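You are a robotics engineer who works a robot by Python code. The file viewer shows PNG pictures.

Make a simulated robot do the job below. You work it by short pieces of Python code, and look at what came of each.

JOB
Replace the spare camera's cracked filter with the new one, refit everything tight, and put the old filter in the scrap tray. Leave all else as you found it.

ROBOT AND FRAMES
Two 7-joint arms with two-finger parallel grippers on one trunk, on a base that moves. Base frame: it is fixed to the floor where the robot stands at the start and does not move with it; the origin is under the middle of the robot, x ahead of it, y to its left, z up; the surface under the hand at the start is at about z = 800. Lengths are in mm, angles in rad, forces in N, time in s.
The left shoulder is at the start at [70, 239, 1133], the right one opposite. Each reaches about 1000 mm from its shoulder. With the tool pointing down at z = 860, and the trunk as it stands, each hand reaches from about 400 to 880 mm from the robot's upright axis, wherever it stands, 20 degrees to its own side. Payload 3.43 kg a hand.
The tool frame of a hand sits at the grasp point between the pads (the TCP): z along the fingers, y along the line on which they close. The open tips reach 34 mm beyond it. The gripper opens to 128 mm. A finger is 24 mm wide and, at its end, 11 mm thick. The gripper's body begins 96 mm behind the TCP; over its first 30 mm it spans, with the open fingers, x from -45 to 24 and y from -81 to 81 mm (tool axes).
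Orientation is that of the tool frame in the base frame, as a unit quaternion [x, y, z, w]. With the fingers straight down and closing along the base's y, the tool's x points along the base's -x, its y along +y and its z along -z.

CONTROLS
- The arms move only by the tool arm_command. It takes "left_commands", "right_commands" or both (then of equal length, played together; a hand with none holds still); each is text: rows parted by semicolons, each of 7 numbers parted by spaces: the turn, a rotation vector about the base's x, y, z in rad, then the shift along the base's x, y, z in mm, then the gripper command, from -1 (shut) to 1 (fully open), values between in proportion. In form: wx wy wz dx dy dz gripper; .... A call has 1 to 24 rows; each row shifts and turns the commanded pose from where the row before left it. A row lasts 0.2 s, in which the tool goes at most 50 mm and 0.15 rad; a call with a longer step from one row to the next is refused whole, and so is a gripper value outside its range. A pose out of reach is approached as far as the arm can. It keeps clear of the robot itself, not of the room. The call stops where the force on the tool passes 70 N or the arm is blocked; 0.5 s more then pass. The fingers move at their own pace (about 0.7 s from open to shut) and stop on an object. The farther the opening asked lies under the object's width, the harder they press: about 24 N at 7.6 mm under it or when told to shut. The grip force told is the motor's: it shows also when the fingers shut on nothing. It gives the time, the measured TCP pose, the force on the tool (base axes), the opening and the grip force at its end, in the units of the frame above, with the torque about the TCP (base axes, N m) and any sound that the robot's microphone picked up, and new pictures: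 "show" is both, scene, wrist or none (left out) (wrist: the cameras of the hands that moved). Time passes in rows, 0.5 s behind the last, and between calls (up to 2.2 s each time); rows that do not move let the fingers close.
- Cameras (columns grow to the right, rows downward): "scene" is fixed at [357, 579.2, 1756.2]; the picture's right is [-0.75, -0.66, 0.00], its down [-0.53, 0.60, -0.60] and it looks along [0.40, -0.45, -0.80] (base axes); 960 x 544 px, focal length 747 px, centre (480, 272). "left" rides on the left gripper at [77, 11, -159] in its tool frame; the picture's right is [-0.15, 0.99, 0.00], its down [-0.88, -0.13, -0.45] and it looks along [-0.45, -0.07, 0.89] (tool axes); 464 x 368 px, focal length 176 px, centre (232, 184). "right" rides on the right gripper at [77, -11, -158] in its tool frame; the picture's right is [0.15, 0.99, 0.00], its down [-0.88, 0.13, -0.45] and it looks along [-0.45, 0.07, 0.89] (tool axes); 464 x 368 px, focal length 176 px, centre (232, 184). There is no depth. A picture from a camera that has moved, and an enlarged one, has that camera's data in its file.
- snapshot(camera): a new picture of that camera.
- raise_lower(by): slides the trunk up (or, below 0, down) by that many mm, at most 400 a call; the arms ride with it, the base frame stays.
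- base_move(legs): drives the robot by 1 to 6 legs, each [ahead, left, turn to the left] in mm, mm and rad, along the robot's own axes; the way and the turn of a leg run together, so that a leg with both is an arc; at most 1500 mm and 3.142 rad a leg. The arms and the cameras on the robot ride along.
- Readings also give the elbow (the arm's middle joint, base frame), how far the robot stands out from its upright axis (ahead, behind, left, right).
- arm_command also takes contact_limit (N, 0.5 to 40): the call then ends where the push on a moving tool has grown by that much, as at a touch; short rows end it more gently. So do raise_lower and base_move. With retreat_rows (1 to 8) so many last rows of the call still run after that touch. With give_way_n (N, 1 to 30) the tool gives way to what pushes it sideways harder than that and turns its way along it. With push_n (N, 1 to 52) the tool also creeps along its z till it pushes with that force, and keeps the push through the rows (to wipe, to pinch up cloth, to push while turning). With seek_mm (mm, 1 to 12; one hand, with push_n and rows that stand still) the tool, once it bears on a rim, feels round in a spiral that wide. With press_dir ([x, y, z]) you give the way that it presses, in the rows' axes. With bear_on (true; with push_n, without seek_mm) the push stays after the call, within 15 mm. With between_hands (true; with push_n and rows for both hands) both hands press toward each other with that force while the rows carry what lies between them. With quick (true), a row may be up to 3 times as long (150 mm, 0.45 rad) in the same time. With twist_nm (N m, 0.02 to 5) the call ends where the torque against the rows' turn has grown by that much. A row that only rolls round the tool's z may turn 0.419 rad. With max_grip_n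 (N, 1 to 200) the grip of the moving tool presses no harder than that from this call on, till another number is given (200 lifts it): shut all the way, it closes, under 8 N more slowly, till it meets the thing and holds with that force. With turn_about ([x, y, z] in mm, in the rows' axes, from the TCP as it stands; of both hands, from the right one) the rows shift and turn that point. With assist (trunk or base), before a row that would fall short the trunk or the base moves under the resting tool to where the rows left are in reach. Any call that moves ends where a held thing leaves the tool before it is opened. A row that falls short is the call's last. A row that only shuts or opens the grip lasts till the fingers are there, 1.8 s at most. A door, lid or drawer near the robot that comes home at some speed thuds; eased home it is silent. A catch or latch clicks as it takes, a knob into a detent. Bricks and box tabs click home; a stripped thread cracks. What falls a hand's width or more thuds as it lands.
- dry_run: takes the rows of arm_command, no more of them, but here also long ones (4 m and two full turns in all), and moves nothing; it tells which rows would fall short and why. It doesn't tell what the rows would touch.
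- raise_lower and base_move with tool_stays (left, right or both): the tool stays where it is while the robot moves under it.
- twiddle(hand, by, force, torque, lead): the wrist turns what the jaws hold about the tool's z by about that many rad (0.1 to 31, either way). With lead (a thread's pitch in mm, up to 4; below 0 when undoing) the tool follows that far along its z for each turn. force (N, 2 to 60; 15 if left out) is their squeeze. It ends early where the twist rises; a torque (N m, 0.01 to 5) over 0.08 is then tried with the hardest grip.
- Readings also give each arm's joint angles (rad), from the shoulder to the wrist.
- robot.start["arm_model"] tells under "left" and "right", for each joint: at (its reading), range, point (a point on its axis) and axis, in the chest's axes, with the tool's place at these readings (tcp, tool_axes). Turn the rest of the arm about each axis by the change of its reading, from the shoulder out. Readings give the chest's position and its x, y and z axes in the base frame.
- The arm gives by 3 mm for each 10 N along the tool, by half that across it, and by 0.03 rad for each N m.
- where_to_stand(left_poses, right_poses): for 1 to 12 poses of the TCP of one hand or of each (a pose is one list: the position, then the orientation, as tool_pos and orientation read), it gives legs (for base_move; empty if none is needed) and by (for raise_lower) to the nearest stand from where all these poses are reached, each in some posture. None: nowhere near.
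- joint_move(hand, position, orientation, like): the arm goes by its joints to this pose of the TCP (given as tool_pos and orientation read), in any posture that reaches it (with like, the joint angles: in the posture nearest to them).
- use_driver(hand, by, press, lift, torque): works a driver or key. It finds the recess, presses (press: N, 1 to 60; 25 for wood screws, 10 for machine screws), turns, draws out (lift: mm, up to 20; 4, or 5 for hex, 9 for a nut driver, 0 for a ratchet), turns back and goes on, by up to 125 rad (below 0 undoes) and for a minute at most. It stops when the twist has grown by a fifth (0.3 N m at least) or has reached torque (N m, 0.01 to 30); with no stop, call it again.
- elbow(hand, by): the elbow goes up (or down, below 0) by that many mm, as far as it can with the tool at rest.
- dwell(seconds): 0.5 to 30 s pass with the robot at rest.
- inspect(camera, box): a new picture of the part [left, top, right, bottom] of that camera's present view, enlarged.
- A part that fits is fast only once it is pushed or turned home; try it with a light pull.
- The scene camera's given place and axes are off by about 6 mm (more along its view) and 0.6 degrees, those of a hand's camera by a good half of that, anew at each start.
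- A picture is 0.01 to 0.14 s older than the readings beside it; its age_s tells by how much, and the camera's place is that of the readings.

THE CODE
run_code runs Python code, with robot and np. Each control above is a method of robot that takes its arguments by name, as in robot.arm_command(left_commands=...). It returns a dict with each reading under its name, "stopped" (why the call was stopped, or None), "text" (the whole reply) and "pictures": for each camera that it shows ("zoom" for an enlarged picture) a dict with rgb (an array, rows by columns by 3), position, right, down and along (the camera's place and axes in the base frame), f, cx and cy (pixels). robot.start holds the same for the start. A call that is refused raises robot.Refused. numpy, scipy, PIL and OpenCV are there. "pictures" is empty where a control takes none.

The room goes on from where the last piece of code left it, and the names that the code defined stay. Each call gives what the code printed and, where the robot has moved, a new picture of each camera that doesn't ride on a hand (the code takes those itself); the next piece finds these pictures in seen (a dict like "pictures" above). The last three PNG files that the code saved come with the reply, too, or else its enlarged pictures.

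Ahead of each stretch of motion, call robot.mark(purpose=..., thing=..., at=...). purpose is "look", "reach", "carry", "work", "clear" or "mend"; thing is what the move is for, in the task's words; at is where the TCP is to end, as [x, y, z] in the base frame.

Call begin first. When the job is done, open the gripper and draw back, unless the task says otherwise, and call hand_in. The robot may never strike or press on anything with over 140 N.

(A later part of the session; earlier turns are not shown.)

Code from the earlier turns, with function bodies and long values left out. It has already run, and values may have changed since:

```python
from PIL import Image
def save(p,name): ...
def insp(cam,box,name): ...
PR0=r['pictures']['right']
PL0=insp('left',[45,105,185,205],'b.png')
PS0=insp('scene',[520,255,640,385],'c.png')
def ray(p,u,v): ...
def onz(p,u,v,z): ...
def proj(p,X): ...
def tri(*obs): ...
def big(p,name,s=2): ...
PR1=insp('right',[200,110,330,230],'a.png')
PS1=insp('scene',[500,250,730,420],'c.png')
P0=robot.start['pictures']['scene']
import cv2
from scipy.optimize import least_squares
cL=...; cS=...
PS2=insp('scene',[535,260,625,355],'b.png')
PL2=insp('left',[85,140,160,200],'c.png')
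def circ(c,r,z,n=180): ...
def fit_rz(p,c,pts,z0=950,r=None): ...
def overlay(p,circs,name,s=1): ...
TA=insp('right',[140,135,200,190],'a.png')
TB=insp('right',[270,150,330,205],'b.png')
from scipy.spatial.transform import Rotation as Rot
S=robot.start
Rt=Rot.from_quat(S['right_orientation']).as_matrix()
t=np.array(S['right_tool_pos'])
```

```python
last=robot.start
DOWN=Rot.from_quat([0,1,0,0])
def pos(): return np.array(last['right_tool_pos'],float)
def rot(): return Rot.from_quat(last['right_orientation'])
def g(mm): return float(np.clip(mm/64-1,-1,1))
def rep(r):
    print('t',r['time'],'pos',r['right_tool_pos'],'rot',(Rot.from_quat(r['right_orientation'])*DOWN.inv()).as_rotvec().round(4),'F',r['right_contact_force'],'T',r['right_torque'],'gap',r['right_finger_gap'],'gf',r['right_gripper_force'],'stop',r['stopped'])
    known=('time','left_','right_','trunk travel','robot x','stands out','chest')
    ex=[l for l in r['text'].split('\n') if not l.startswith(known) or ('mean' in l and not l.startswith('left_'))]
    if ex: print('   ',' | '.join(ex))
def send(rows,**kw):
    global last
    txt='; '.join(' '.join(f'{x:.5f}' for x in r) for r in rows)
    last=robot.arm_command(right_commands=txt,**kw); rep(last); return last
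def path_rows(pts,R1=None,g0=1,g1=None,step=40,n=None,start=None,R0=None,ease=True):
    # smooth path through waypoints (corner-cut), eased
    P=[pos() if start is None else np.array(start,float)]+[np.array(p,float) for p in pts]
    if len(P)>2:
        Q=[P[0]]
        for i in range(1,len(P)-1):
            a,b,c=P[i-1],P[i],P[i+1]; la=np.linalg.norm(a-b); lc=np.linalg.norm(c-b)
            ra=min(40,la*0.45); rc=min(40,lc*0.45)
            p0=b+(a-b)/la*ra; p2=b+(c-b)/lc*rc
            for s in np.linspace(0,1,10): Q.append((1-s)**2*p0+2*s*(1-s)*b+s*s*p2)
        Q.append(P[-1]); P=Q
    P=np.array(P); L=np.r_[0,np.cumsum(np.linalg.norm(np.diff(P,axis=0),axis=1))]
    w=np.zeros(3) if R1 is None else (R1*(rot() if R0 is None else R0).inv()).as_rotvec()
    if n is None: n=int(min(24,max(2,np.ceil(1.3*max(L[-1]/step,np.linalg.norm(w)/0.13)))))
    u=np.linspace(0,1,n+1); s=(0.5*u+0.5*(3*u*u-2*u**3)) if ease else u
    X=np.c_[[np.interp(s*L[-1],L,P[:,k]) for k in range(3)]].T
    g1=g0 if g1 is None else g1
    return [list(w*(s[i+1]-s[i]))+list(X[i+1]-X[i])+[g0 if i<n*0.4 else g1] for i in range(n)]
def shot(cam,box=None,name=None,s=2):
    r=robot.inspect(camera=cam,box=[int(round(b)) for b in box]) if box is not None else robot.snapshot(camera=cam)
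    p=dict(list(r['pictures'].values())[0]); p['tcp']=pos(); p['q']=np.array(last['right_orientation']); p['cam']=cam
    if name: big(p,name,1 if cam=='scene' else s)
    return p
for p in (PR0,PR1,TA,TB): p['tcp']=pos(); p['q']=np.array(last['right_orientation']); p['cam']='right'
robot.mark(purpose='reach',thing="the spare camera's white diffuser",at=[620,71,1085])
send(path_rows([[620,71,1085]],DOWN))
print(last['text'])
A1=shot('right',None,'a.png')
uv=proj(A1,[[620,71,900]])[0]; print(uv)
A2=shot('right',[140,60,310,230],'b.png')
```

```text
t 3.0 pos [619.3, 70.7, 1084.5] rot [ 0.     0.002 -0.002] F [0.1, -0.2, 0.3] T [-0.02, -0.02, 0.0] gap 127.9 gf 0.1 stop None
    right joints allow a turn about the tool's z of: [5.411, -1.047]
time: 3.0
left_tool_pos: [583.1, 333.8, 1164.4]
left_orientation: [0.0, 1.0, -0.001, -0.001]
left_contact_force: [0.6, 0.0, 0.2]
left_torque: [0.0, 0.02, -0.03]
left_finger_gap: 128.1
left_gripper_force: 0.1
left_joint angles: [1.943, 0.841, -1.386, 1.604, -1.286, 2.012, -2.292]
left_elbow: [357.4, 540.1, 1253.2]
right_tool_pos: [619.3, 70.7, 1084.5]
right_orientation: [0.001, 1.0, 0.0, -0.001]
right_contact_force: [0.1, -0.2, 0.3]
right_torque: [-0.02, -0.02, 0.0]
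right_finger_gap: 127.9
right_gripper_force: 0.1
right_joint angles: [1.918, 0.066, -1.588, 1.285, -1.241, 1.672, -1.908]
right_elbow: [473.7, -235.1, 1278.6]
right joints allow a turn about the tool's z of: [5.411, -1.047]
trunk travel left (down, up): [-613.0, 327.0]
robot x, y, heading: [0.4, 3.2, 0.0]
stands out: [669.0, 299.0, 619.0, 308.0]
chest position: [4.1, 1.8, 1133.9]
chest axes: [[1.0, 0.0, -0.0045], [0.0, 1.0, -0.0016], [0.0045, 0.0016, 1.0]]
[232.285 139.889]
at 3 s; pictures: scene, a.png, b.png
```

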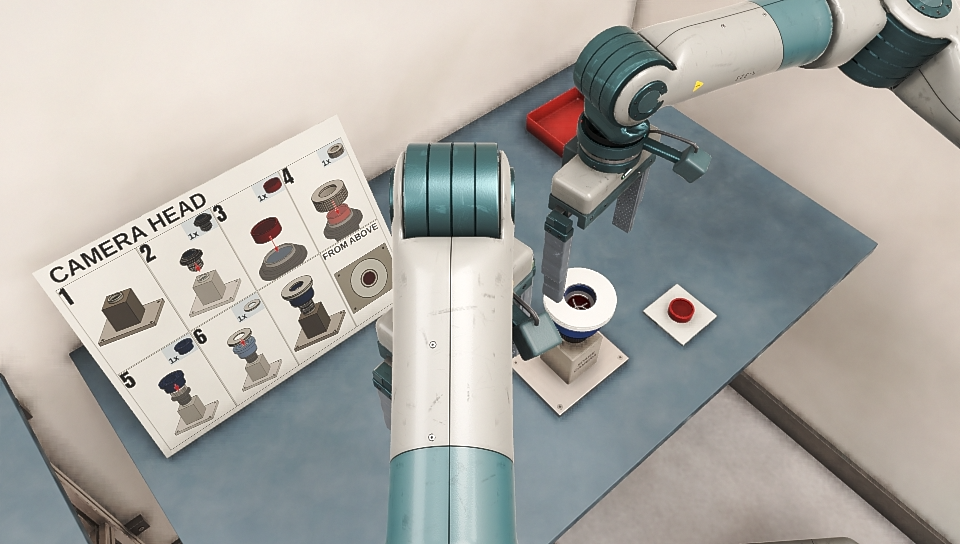

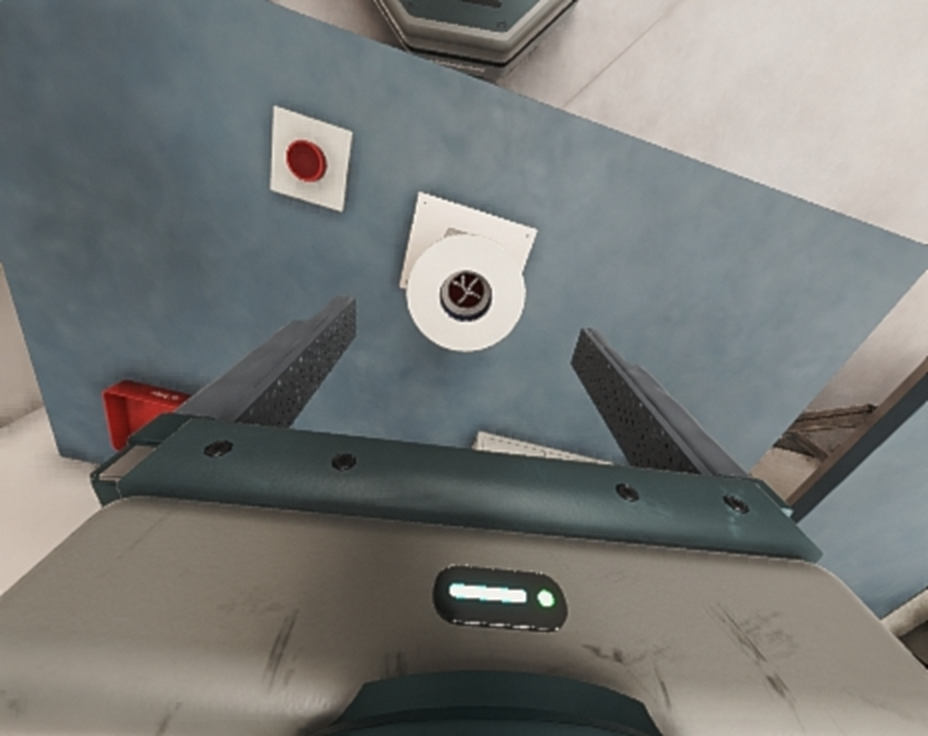

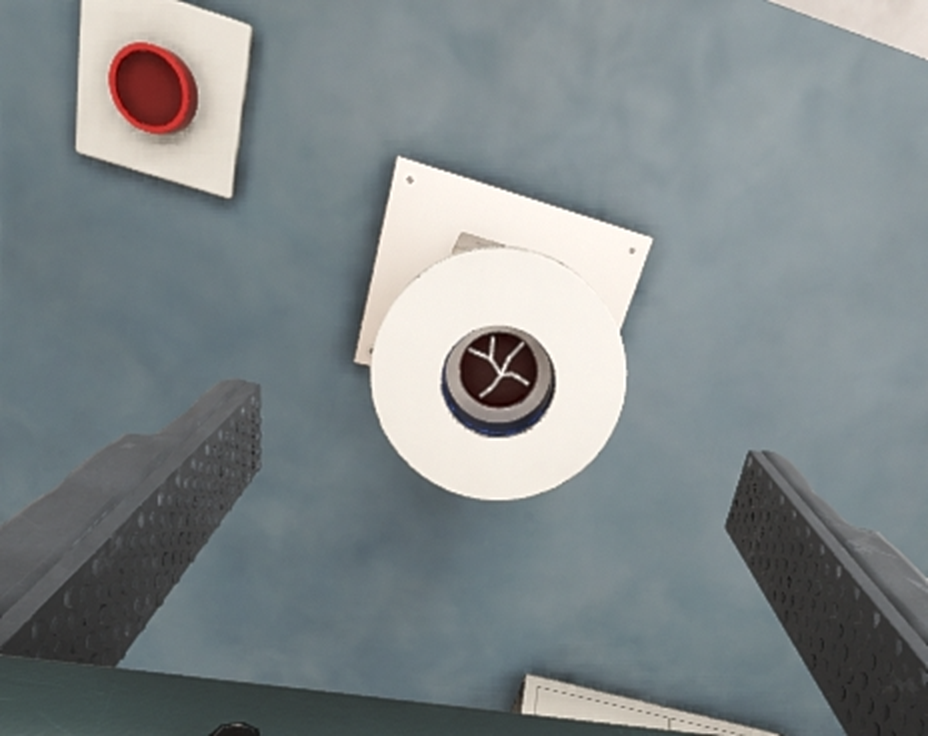

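```python
A3=shot('right',[190,90,280,182],'a.png')
A4=shot('right',[120,48,190,110],'b.png')
A5=shot('scene',[530,190,660,345],'c.png')
```

```text
at 3 s; pictures: a.png, b.png, c.png
```

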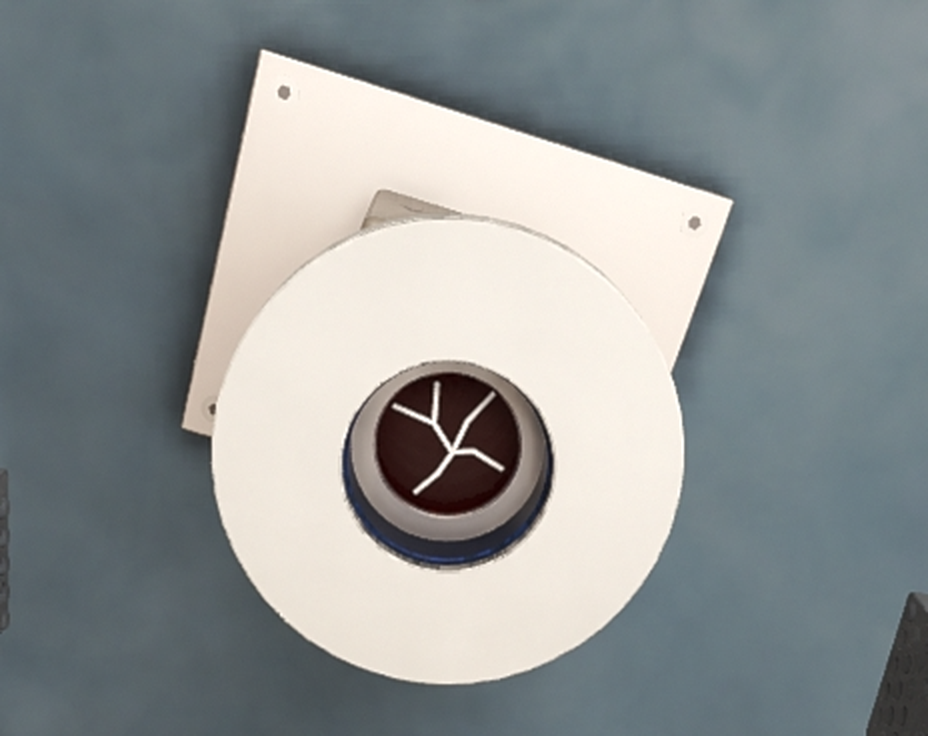

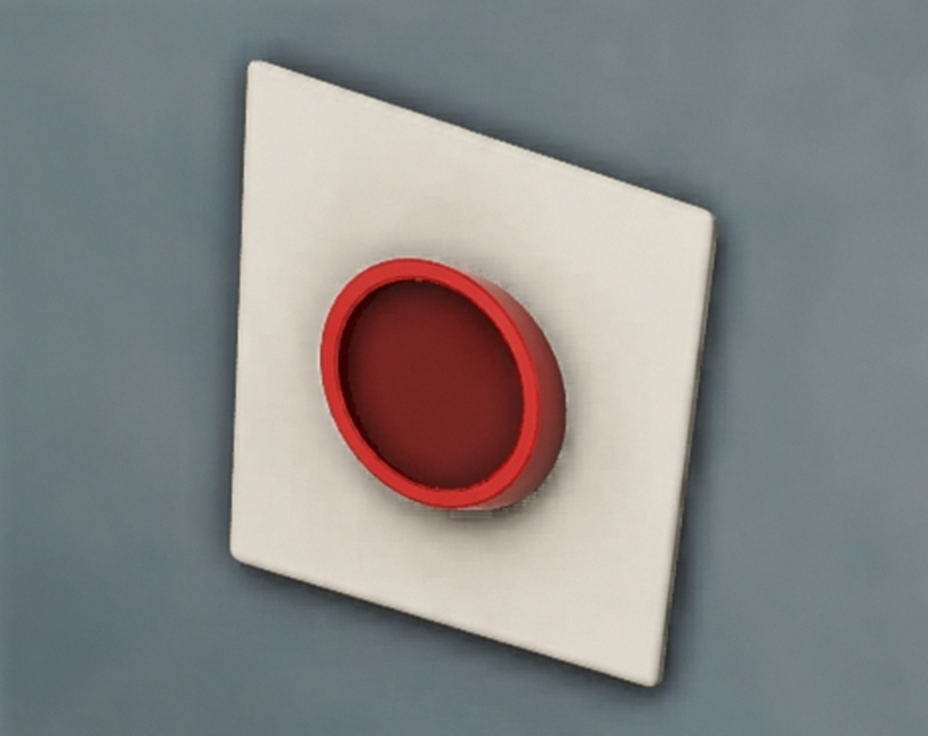

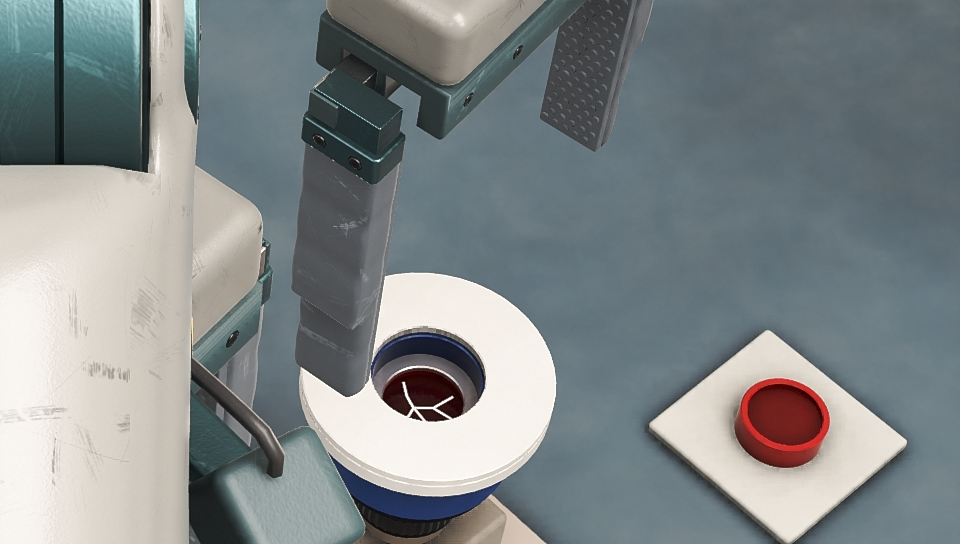

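```python
for p in (PS0,PS1,PS2): p['cam']='scene'
for p in (PL0,PL2): p['cam']='left'
P0=dict(P0); P0['cam']='scene'
CAL={'scene':np.zeros(6),'left':np.zeros(6),'right':np.zeros(6)}
def cor(p,cal=None):
    c=(cal or CAL)[p['cam']]
    M=np.c_[p['right'],p['down'],p['along']]
    M2=M@Rot.from_rotvec(c[:3]).as_matrix()
    q=dict(p); q['position']=np.array(p['position'])+M@c[3:]; q['right'],q['down'],q['along']=M2.T
    return q
h=lambda p,u,v:(p,u/2,v/2)
PT={'s_nr':[(PS1,497,343.5),h(PL0,513,252),h(TB,113,43),h(A3,284.5,92.5)],
's_nl':[(PS1,304,501),h(PL0,793,253),h(TB,648,201),h(A3,695,222.5)],
's_fl':[(PS1,163,360),h(PL0,827,450)],
's_fr':[h(PR1,444.5,441),h(A3,214,409)],
'p_nr':[(PS1,806,211),h(PL0,94,145),h(PR1,177.5,52),h(A4,249,57)],
'p_nl':[(PS1,697,303),h(PL0,281,144),h(PR1,359,107),h(A4,714,214)],
'p_fl':[(PS1,569,195),h(PL0,343,329),h(PR1,303.5,280.5),h(A4,658,689)],
'p_fr':[(PS1,679,108),h(PL0,170,329),h(PR1,135,232.5),h(A4,229,557)]}
# circles: name -> edge points
CI={'dtop':[(PS2,470,44),(PS2,689,222),(PS2,490,383),(PS2,275,200),h(A3,212,450),h(A3,684,450),h(A3,450,685),h(A3,450,218),h(PL2,100,345),h(PL2,450,655),h(PL2,310,179),h(PL2,639,480),h(PR1,700,689),h(PR1,593,592)],
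'dhole':[(PS2,480,131),(PS2,577,213),(PS2,485,287),(PS2,388,203),h(A3,342,465),h(A3,555,465),h(A3,448,360),h(A3,448,572),h(PL2,249,400),h(PL2,496,455),h(PL2,340,320),h(PL2,405,537)],
'ftop':[h(A4,321,360),h(A4,410,258),h(A4,539,405),h(A4,450,508),h(PR1,199,179),h(PR1,287,179),h(PR1,243,134),h(PR1,243,223),(A5,785,378),(A5,830,416),(A5,741,413),(A5,787,451)]}
def toolpt(p,x): return p['tcp']+Rot.from_quat(p['q']).apply(x)
KN=[(h(TA,571,183),[12,-64,34]),(h(TA,572,446),[-12,-64,34]),(h(TB,340,188),[12,64,34]),(h(TB,266,428),[-12,64,34]),((A5,541,119),[-12,-64,34]),((A5,595,152),[12,-64,34])]
CI0={'dtop':[620,71,969,47],'dhole':[620,71,969,21],'ftop':[545,-110,818,19]}
def BA(verbose=True):
    global CAL,LM,CC
    pn=list(PT); cn=list(CI)
    x0=np.r_[np.zeros(18),np.concatenate([onz(*PT[k][0],806) for k in pn]),np.concatenate([CI0[k] for k in cn])]
    def un(x):
        cal={'scene':x[:6],'left':x[6:12],'right':x[12:18]}
        L={k:x[18+3*i:21+3*i] for i,k in enumerate(pn)}; o=18+3*len(pn)
        C={k:x[o+4*i:o+4*i+4] for i,k in enumerate(cn)}
        return cal,L,C
    def perp(p,u,v,X):
        o,d=ray(p,u,v); e=(X-o)-d*((X-o)@d); return [e@p['right'],e@p['down']]
    def f(x):
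        cal,L,C=un(x); r=[]; cache={}
        def cc(p):
            if id(p) not in cache: cache[id(p)]=cor(p,cal)
            return cache[id(p)]
        r+=list(cal['scene']/[.008,.008,.008,4,4,8]); r+=list(cal['left']/[.005,.005,.005,2.5,2.5,4]); r+=list(cal['right']/[.005,.005,.005,2.5,2.5,4])
        for k in pn:
            for p,u,v in PT[k]: r+=[e/0.35 for e in perp(cc(p),u,v,L[k])]
        for k in cn:
            for p,u,v in CI[k]: r.append((np.linalg.norm(onz(cc(p),u,v,C[k][2])[:2]-C[k][:2])-C[k][3])/0.35)
        for (p,u,v),xt in KN: r+=[e/0.4 for e in perp(cc(p),u,v,toolpt(p,xt))]
        for grp in ('s_','p_'):
            zs=np.array([L[k][2] for k in pn if k.startswith(grp)]); r+=list((zs-zs.mean())/0.1)
        cen=np.mean([L[k] for k in pn if k.startswith('s_')],axis=0)
        r+=list((L['s_nr']+L['s_fl']-L['s_nl']-L['s_fr'])[:2]/0.1)
        for k in cn:
            if k[0]=='d': r+=list((C[k][:2]-cen[:2])/0.3)
        return np.array(r)
    s=least_squares(f,x0,x_scale='jac'); CAL,LM,CC=un(s.x)
    sd=np.sqrt(np.diag(np.linalg.inv(s.jac.T@s.jac))); sc,sl,sC=un(sd)
    print('rms',np.sqrt(np.mean(s.fun**2)),'max',np.abs(s.fun).max())
    if verbose:
        for k in CAL: print(k,np.round(CAL[k][:3]*1000,1),CAL[k][3:])
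        for k in LM: print(k,LM[k],sl[k])
    for k in CC: print(k,CC[k],sC[k])
BA()
```

```text
rms 0.6472989031060747 max 2.328675127321156
scene [-3.9  3.2 -2.5] [ 6.371 -5.022  6.816]
left [ 1.9 -2.1 -2.7] [-0.784 -5.822 -0.214]
right [-4.8 -3.3  4.3] [-1.815  1.539  1.208]
s_nr [566.647  16.442 810.492] [0.418 0.412 0.79 ]
s_nl [584.2   137.004 810.491] [0.402 0.401 0.796]
s_fl [674.99  123.621 810.482] [0.441 0.412 0.796]
s_fr [657.444   3.055 810.496] [0.44  0.403 0.797]
p_nr [ 499.235 -143.393  805.999] [0.538 0.505 0.687]
p_nl [510.456 -65.163 805.986] [0.501 0.45  0.685]
p_fl [588.856 -76.525 806.015] [0.497 0.455 0.686]
p_fr [ 577.408 -154.811  806.033] [0.533 0.517 0.688]
dtop [620.952  70.011 970.834  46.277] [0.317 0.293 0.585 0.125]
dhole [621.015  69.976 971.008  21.155] [0.329 0.312 0.64  0.111]
ftop [ 543.953 -110.125  820.677   18.809] [0.485 0.451 0.721 0.104]
at 3 s; pictures: none, as the robot has not moved
```

```python
AX=np.array([621.0,70.0])
robot.mark(purpose='reach',thing="the spare camera's white diffuser",at=[621,70,996])
send(path_rows([[621,70,996]],DOWN,g0=g(110),step=25))
B1=shot('right',[150,110,320,250],'a.png')
B2=shot('left',[60,120,180,230],'b.png')
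overlay(cor(B1),[(AX,46.3,971),(AX,21.15,971)],'c.png',2)
```

```text
t 4.6 pos [621.8, 68.8, 997.0] rot [ 0.    -0.002  0.   ] F [-0.4, -0.1, -0.2] T [0.02, 0.0, -0.02] gap 110.2 gf 0.0 stop None
    right joints allow a turn about the tool's z of: [5.411, -1.047]
at 5 s; pictures: scene, a.png, b.png, c.png
```

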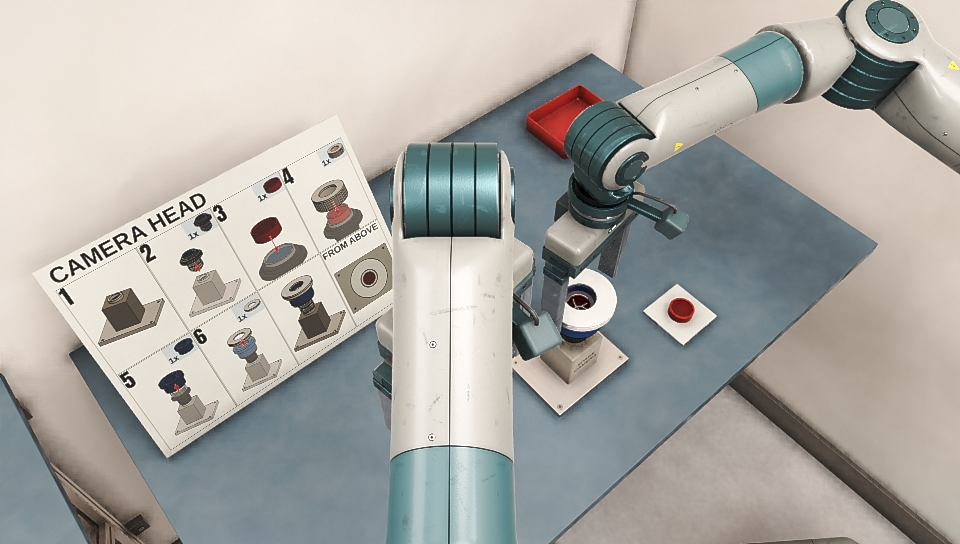

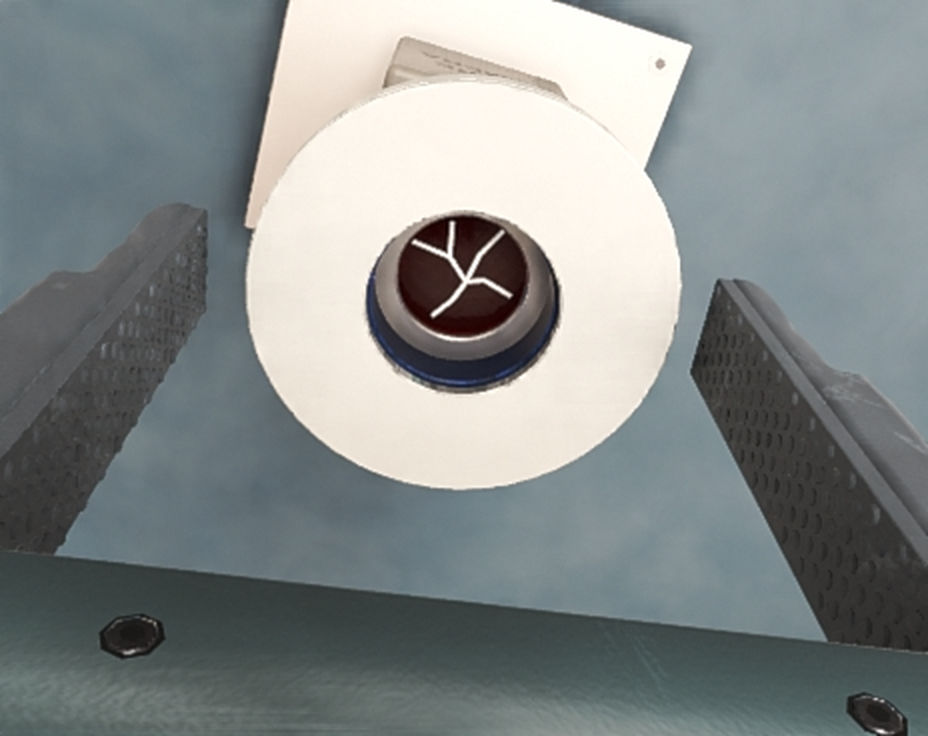

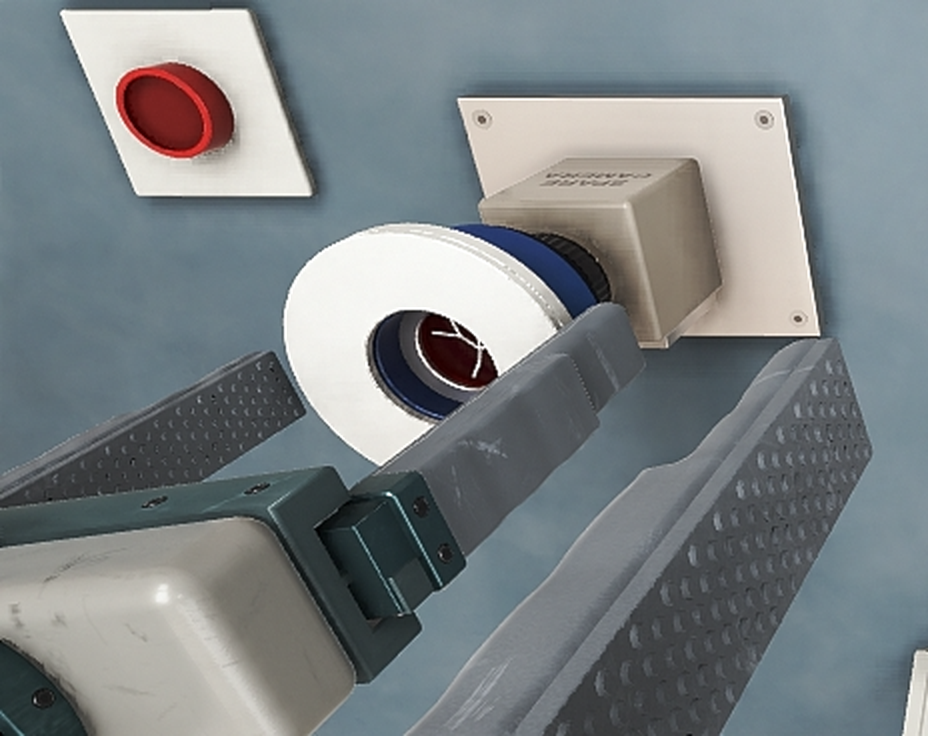

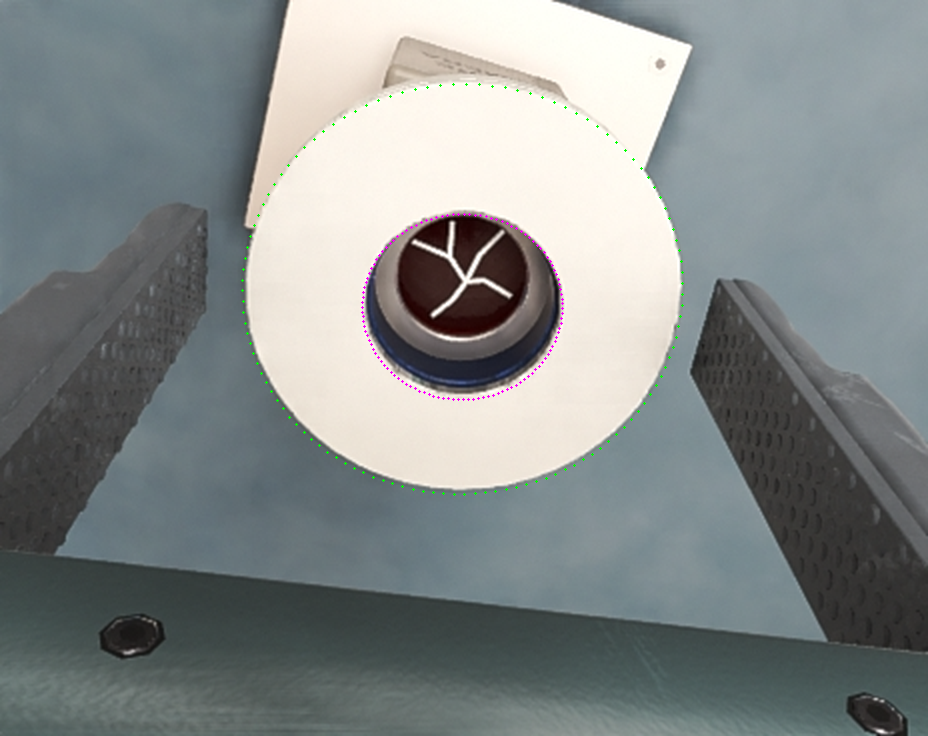

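```python
PT['s_nl'].append(h(B1,660,64))
CI['dtop']+=[h(B1,246.5,290),h(B1,680.5,285),h(B1,460,490),h(B1,465,82)]
CI['dhole']+=[h(B1,365,300),h(B1,562,300),h(B1,463,210),h(B1,462,395)]
KN+=[(h(B1,207,209),[12,-55.1,34]),(h(B1,207,312),[-12,-55.1,34]),(h(B1,717,279),[12,55.1,34]),(h(B1,691,374),[-12,55.1,34]),(h(B2,274,352),[12,-55.1,34]),(h(B2,306,413),[-12,-55.1,34])]
BA()
print(last['text'])
print(B1['position'],B1['right'],B1['down'],B1['along'])
```

```text
rms 0.8013202860791605 max 2.712361669371298
scene [-3.   4.5 -2. ] [ 5.05  -4.235  6.938]
left [ 1.9 -3.6 -2.2] [-0.227 -5.54   0.253]
right [-2.8 -2.7  5. ] [-2.43   2.457  1.136]
s_nr [566.691  16.222 810.476] [0.308 0.322 0.626]
s_nl [584.442 136.857 810.474] [0.29  0.293 0.631]
s_fl [675.195 123.365 810.464] [0.357 0.329 0.632]
s_fr [657.451   2.731 810.478] [0.345 0.322 0.633]
p_nr [ 499.106 -143.668  806.115] [0.413 0.422 0.574]
p_nl [510.385 -65.388 806.1  ] [0.379 0.37  0.572]
p_fl [588.786 -76.8   806.13 ] [0.378 0.373 0.572]
p_fr [ 577.283 -155.12   806.151] [0.411 0.431 0.574]
dtop [621.226  69.76  970.553  46.263] [0.224 0.202 0.435 0.114]
dhole [621.205  69.703 970.639  21.136] [0.232 0.21  0.477 0.097]
ftop [ 543.862 -110.41   820.788   18.818] [0.364 0.37  0.633 0.103]
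time: 4.6
left_tool_pos: [583.0, 333.8, 1164.5]
left_orientation: [0.0, 1.0, -0.001, -0.001]
left_contact_force: [-0.2, 0.3, 0.6]
left_torque: [0.05, 0.03, 0.0]
left_finger_gap: 128.1
left_gripper_force: 0.1
left_joint angles: [1.941, 0.843, -1.386, 1.604, -1.286, 2.011, -2.292]
left_elbow: [357.4, 540.1, 1253.2]
right_tool_pos: [621.8, 68.8, 997.0]
right_orientation: [0.0, 1.0, 0.0, 0.001]
right_contact_force: [-0.4, -0.1, -0.2]
right_torque: [0.02, 0.0, -0.02]
right_finger_gap: 110.2
right_gripper_force: 0.0
right_joint angles: [1.817, 0.089, -1.667, 1.377, -1.321, 1.545, -1.868]
right_elbow: [488.1, -243.7, 1235.0]
right joints allow a turn about the tool's z of: [5.411, -1.047]
trunk travel left (down, up): [-613.0, 327.0]
robot x, y, heading: [0.4, 3.2, 0.0]
stands out: [670.0, 299.0, 619.0, 312.0]
chest position: [4.0, 1.8, 1134.3]
chest axes: [[1.0, 0.0, -0.0044], [0.0, 1.0, -0.0016], [0.0044, 0.0016, 1.0]]
[ 543.7   57.9 1152.9] [-0.146  0.989  0.001] [0.879 0.129 0.459] [ 0.454  0.068 -0.888]
at 5 s; pictures: none, as the robot has not moved
```

```python
AX=np.array([621.2,69.7])
robot.mark(purpose='reach',thing="the spare camera's white diffuser",at=[621.2,69.7,995.5])
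d=np.r_[AX,995.5]-pos()
send([[0,0.002,0,*d,g(104)],[0,0,0,0,0,0,-1],[0,0,0,0,0,0,-1],[0,0,0,0,0,0,-1]])
GD=pos(); GDq=rot()
B3=shot('right',[150,110,320,250],'a.png')
B4=shot('scene',[520,240,640,350],'b.png')
```

```text
t 5.6 pos [621.5, 70.2, 995.5] rot [ 0.    -0.006  0.   ] F [2.6, -1.0, 3.7] T [-0.01, -0.03, 0.01] gap 91.0 gf 24.0 stop None
    right_mean force: [2.64, -0.92, 2.69] | right joints allow a turn about the tool's z of: [5.411, -1.047]
at 6 s; pictures: scene, a.png, b.png
```

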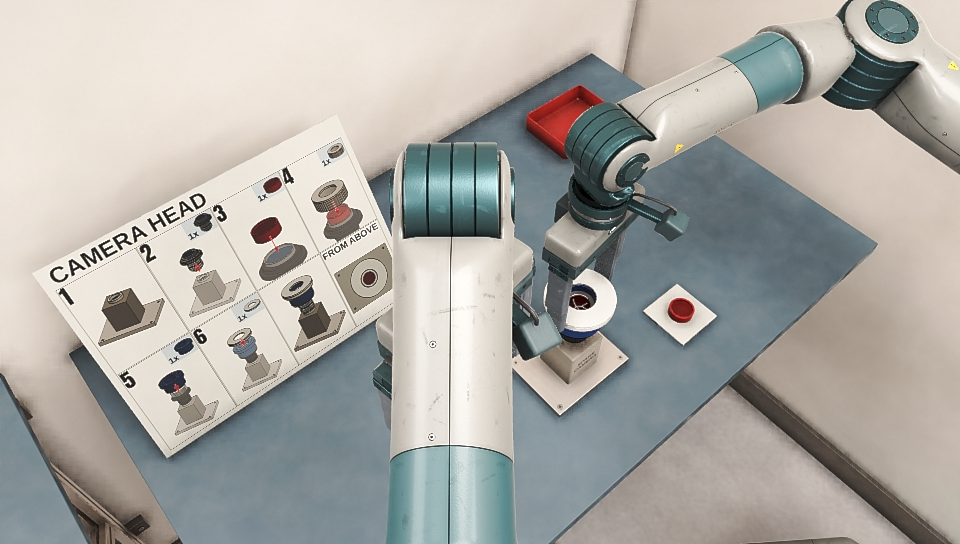

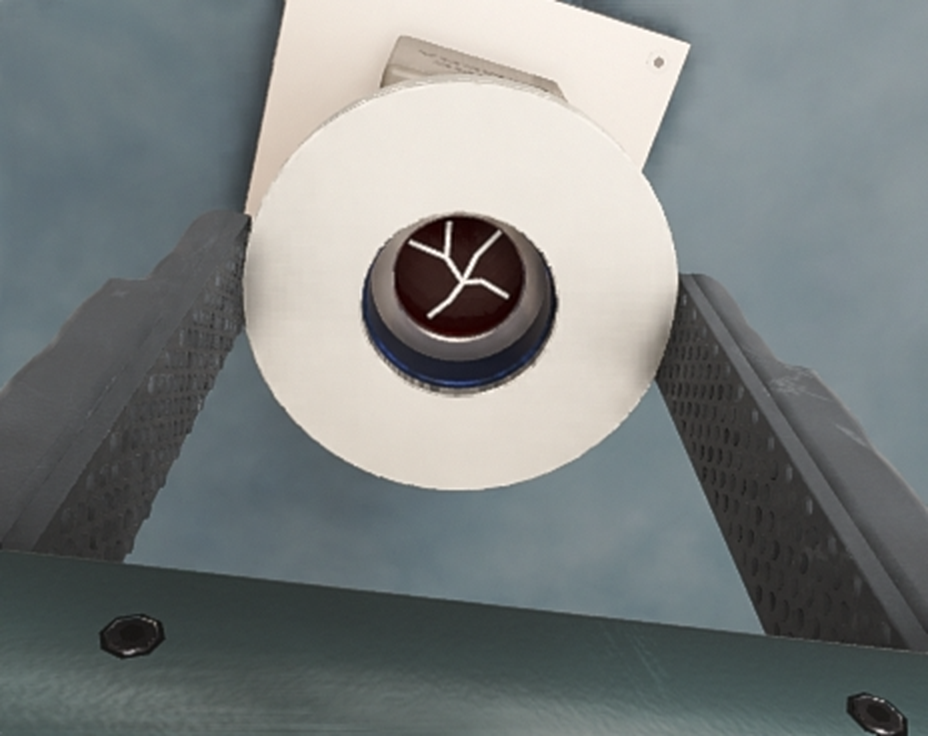

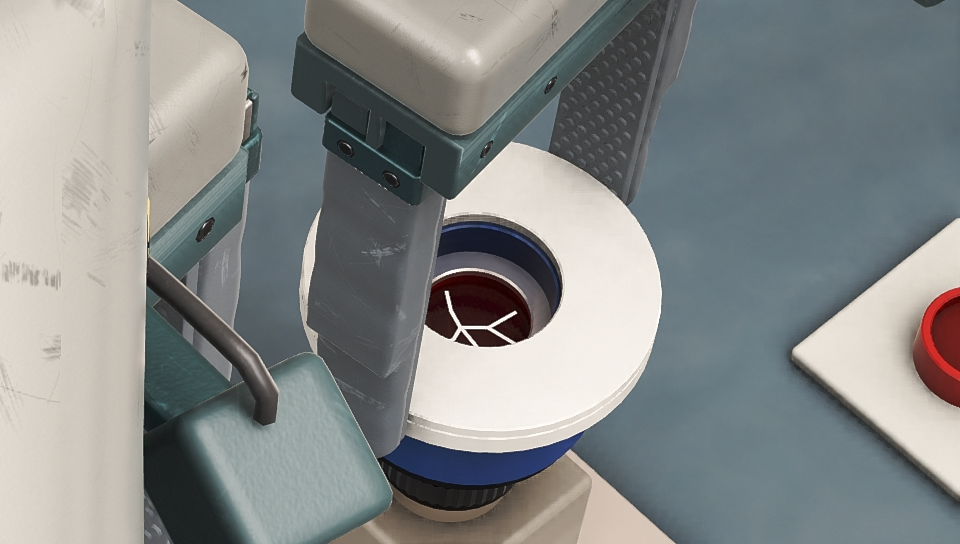

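```python
robot.mark(purpose='work',thing="the spare camera's white diffuser",at=[621.2,69.7,1007.5])
send([[0,0,0,0,0,1.5,-1]]*8,contact_limit=20)
C1=shot('right',[150,110,320,250],'a.png')
C2=shot('scene',[520,240,640,350],'b.png')
```

```text
t 7.6 pos [619.0, 70.8, 1006.8] rot [ 0.     0.    -0.002] F [-0.6, -0.5, -0.4] T [0.02, 0.0, 0.01] gap 91.0 gf 24.1 stop None
    right joints allow a turn about the tool's z of: [5.411, -1.047] | heard: pop
at 8 s; pictures: scene, a.png, b.png
```

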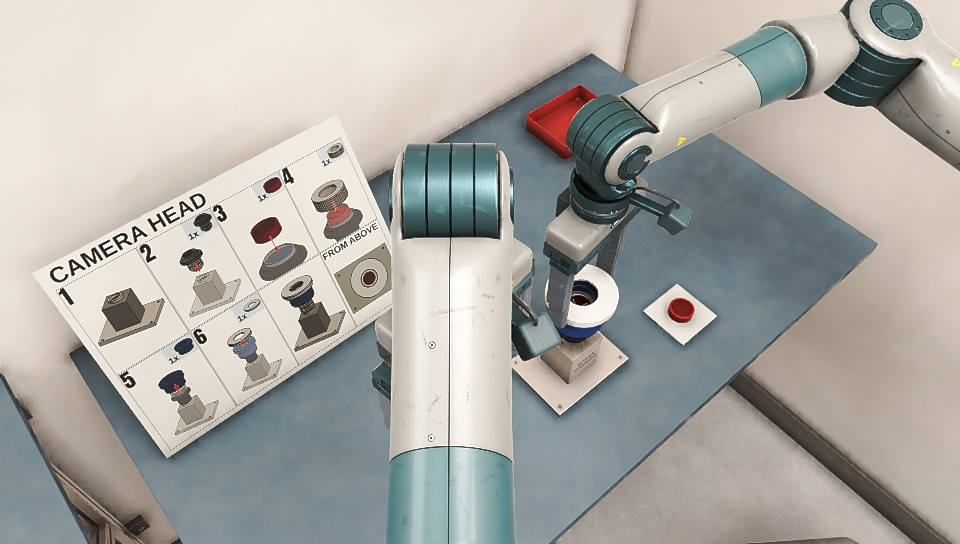

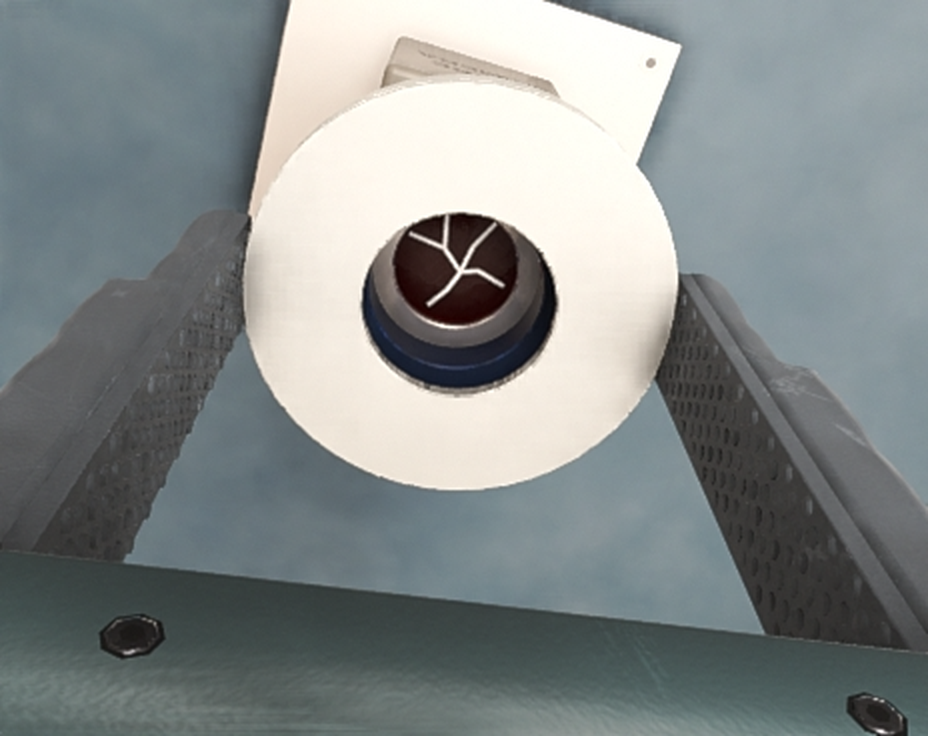

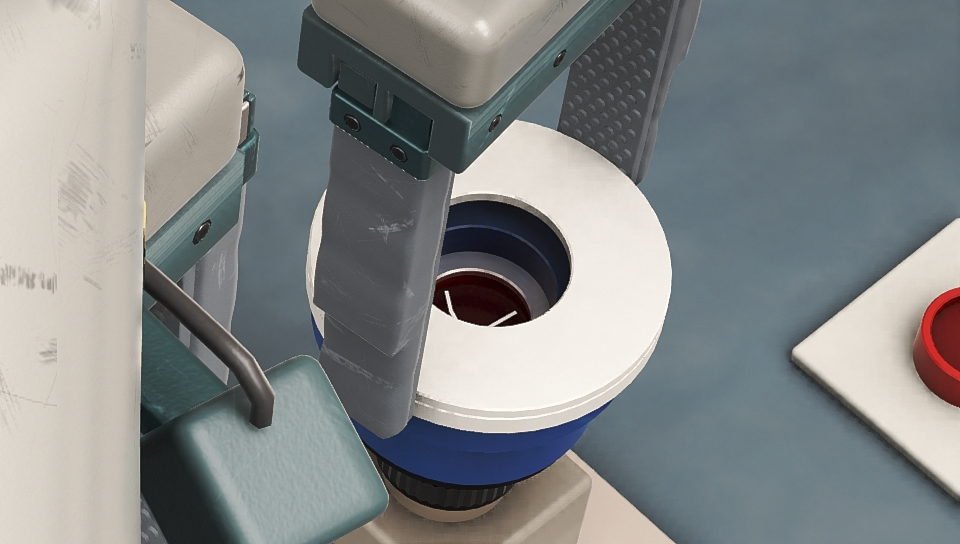

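```python
SD=np.array([610,-265.])
robot.mark(purpose='carry',thing="the white diffuser, to a free place on the table",at=[*SD,836])
p=pos()
send(path_rows([[p[0],p[1],1040],[615,-110,1020],[*SD,900],[*SD,846]],None,g0=-1,step=45))
send([[0,0,0,0,0,-1.5,-1]]*10,contact_limit=3)
D1=shot('right',[150,110,320,250],'a.png')
D2=shot('scene',[535,260,625,355],'b.png')
D3=shot('left',[85,140,160,200],'c.png')
```

```text
t 10.6 pos [612.8, -255.1, 899.1] rot [-0.004 -0.002  0.   ] F [-0.6, -0.7, 0.2] T [0.01, 0.0, -0.01] gap 91.0 gf 23.8 stop stopped in row 13 (right hand): the arm was blocked (forearm on something outside); the commanded pose is now the measured one
    right joints allow a turn about the tool's z of: [5.236, -0.698] | the right forearm leant on something, up to 21 N | stops so far: 1 | stopped in row 13 (right hand): the arm was blocked (forearm on something outside); the commanded pose is now the measured one
t 12.9 pos [613.1, -254.4, 885.6] rot [-0.004  0.     0.   ] F [-0.6, -0.2, -0.2] T [0.01, -0.01, 0.03] gap 91.0 gf 23.7 stop None
    right joints allow a turn about the tool's z of: [5.061, -0.698] | stops so far: 1
at 13 s; pictures: scene, a.png, b.png, c.png
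```

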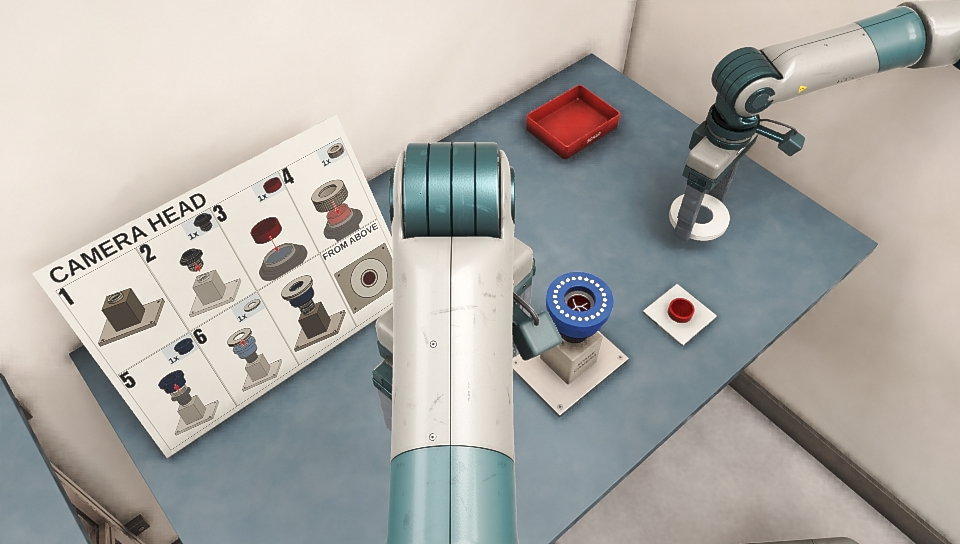

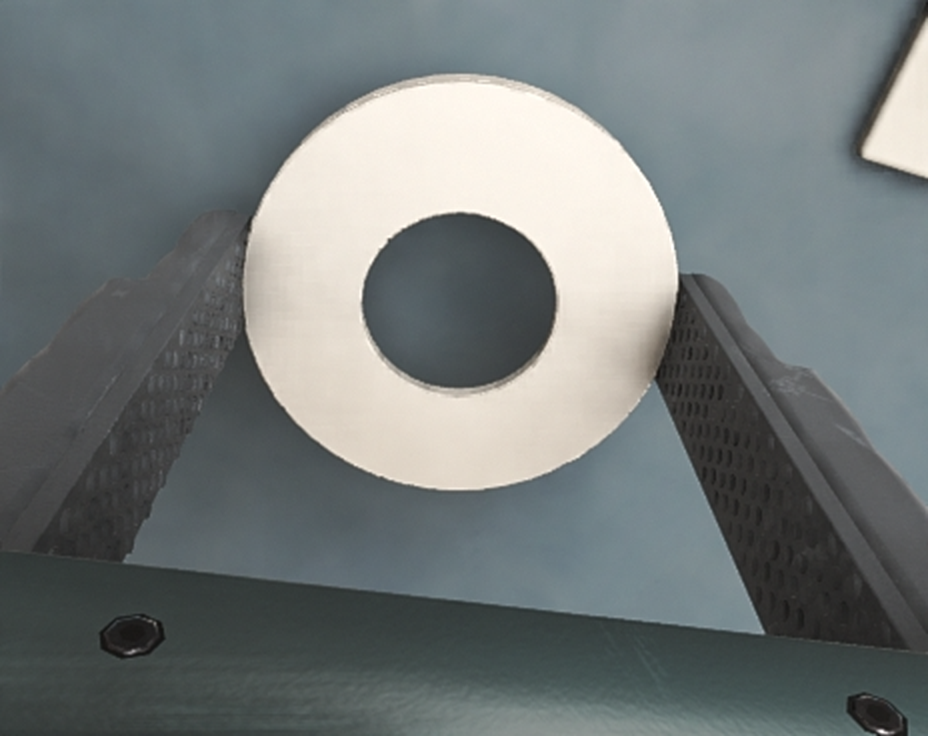

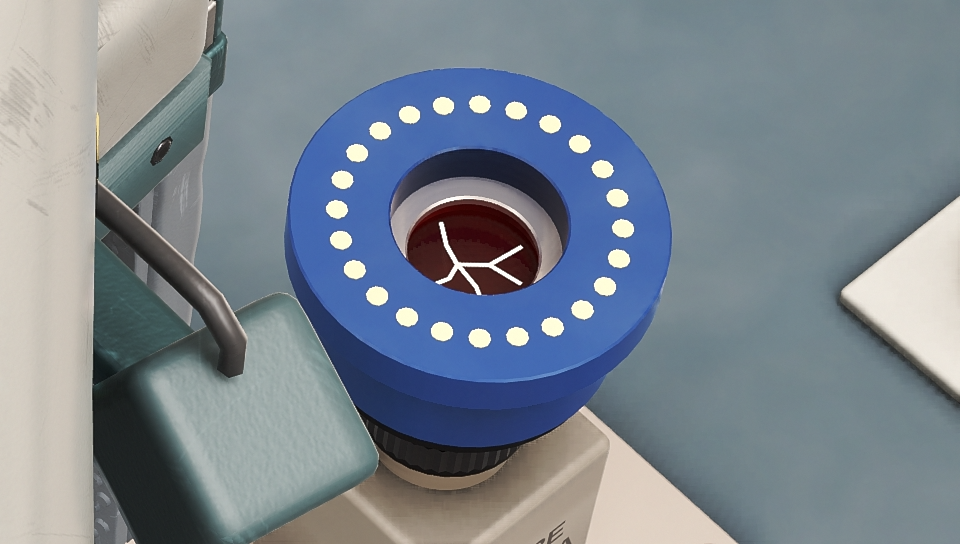

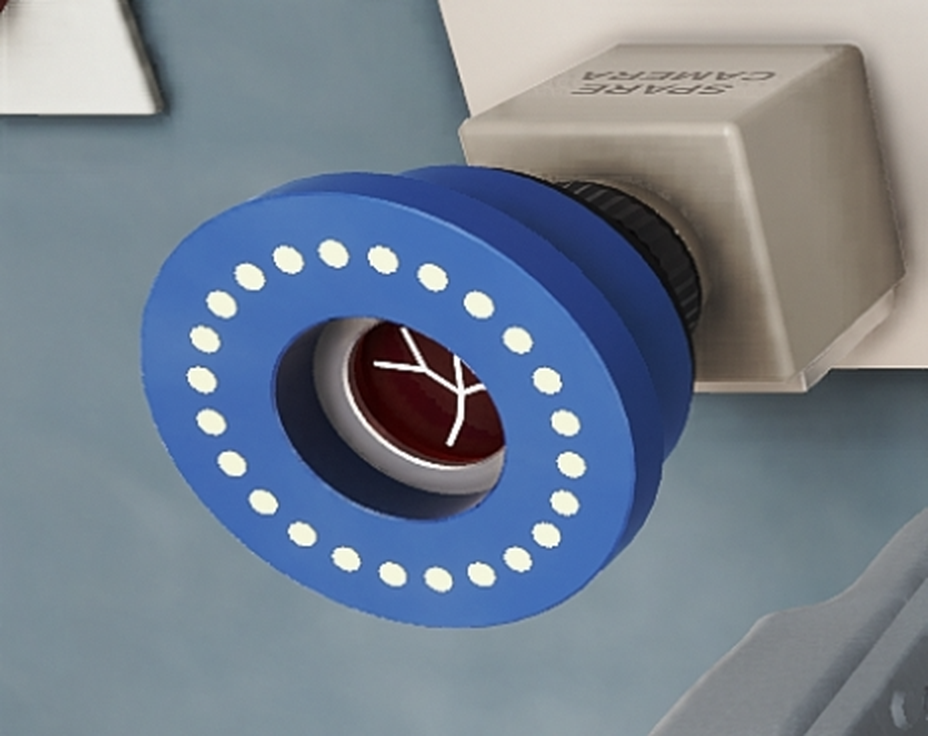

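```python
print(last['text'])
c0=cor(P0)
for uv in [(730,384),(925,543)]: print('skirting at floor',onz(c0,*uv,0))
for uv in [(592,54),(877,243)]: print('table',onz(c0,*uv,801))
E1=shot('right',None,'a.png')
E2=shot('left',None,'b.png')
```

```text
time: 12.9
left_tool_pos: [583.2, 333.8, 1164.7]
left_orientation: [0.0, 1.0, -0.001, -0.001]
left_contact_force: [-0.7, 0.4, -0.5]
left_torque: [-0.01, -0.01, -0.01]
left_finger_gap: 128.1
left_gripper_force: 0.1
left_joint angles: [1.941, 0.845, -1.386, 1.602, -1.288, 2.011, -2.295]
left_elbow: [357.4, 540.1, 1253.2]
right_tool_pos: [613.1, -254.4, 885.6]
right_orientation: [0.0, 1.0, -0.002, 0.0]
right_contact_force: [-0.6, -0.2, -0.2]
right_torque: [0.01, -0.01, 0.03]
right_finger_gap: 91.0
right_gripper_force: 23.7
right_joint angles: [1.677, 0.775, -1.756, 1.777, -1.522, 1.449, -2.15]
right_elbow: [398.1, -515.3, 1164.3]
right joints allow a turn about the tool's z of: [5.061, -0.698]
trunk travel left (down, up): [-614.0, 326.0]
robot x, y, heading: [0.4, 3.2, 0.0]
stands out: [666.0, 299.0, 618.0, 594.0]
chest position: [5.4, 0.2, 1134.3]
chest axes: [[1.0, 0.0, -0.0043], [0.0, 1.0, -0.0005], [0.0043, 0.0005, 1.0]]
stops so far: 1
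skirting at floor [ 481.709 -585.063    0.   ]
skirting at floor [ -67.378 -518.093    0.   ]
table [1022.812 -541.381  801.   ]
table [ 376.134 -448.828  801.   ]
at 13 s; pictures: a.png, b.png
```

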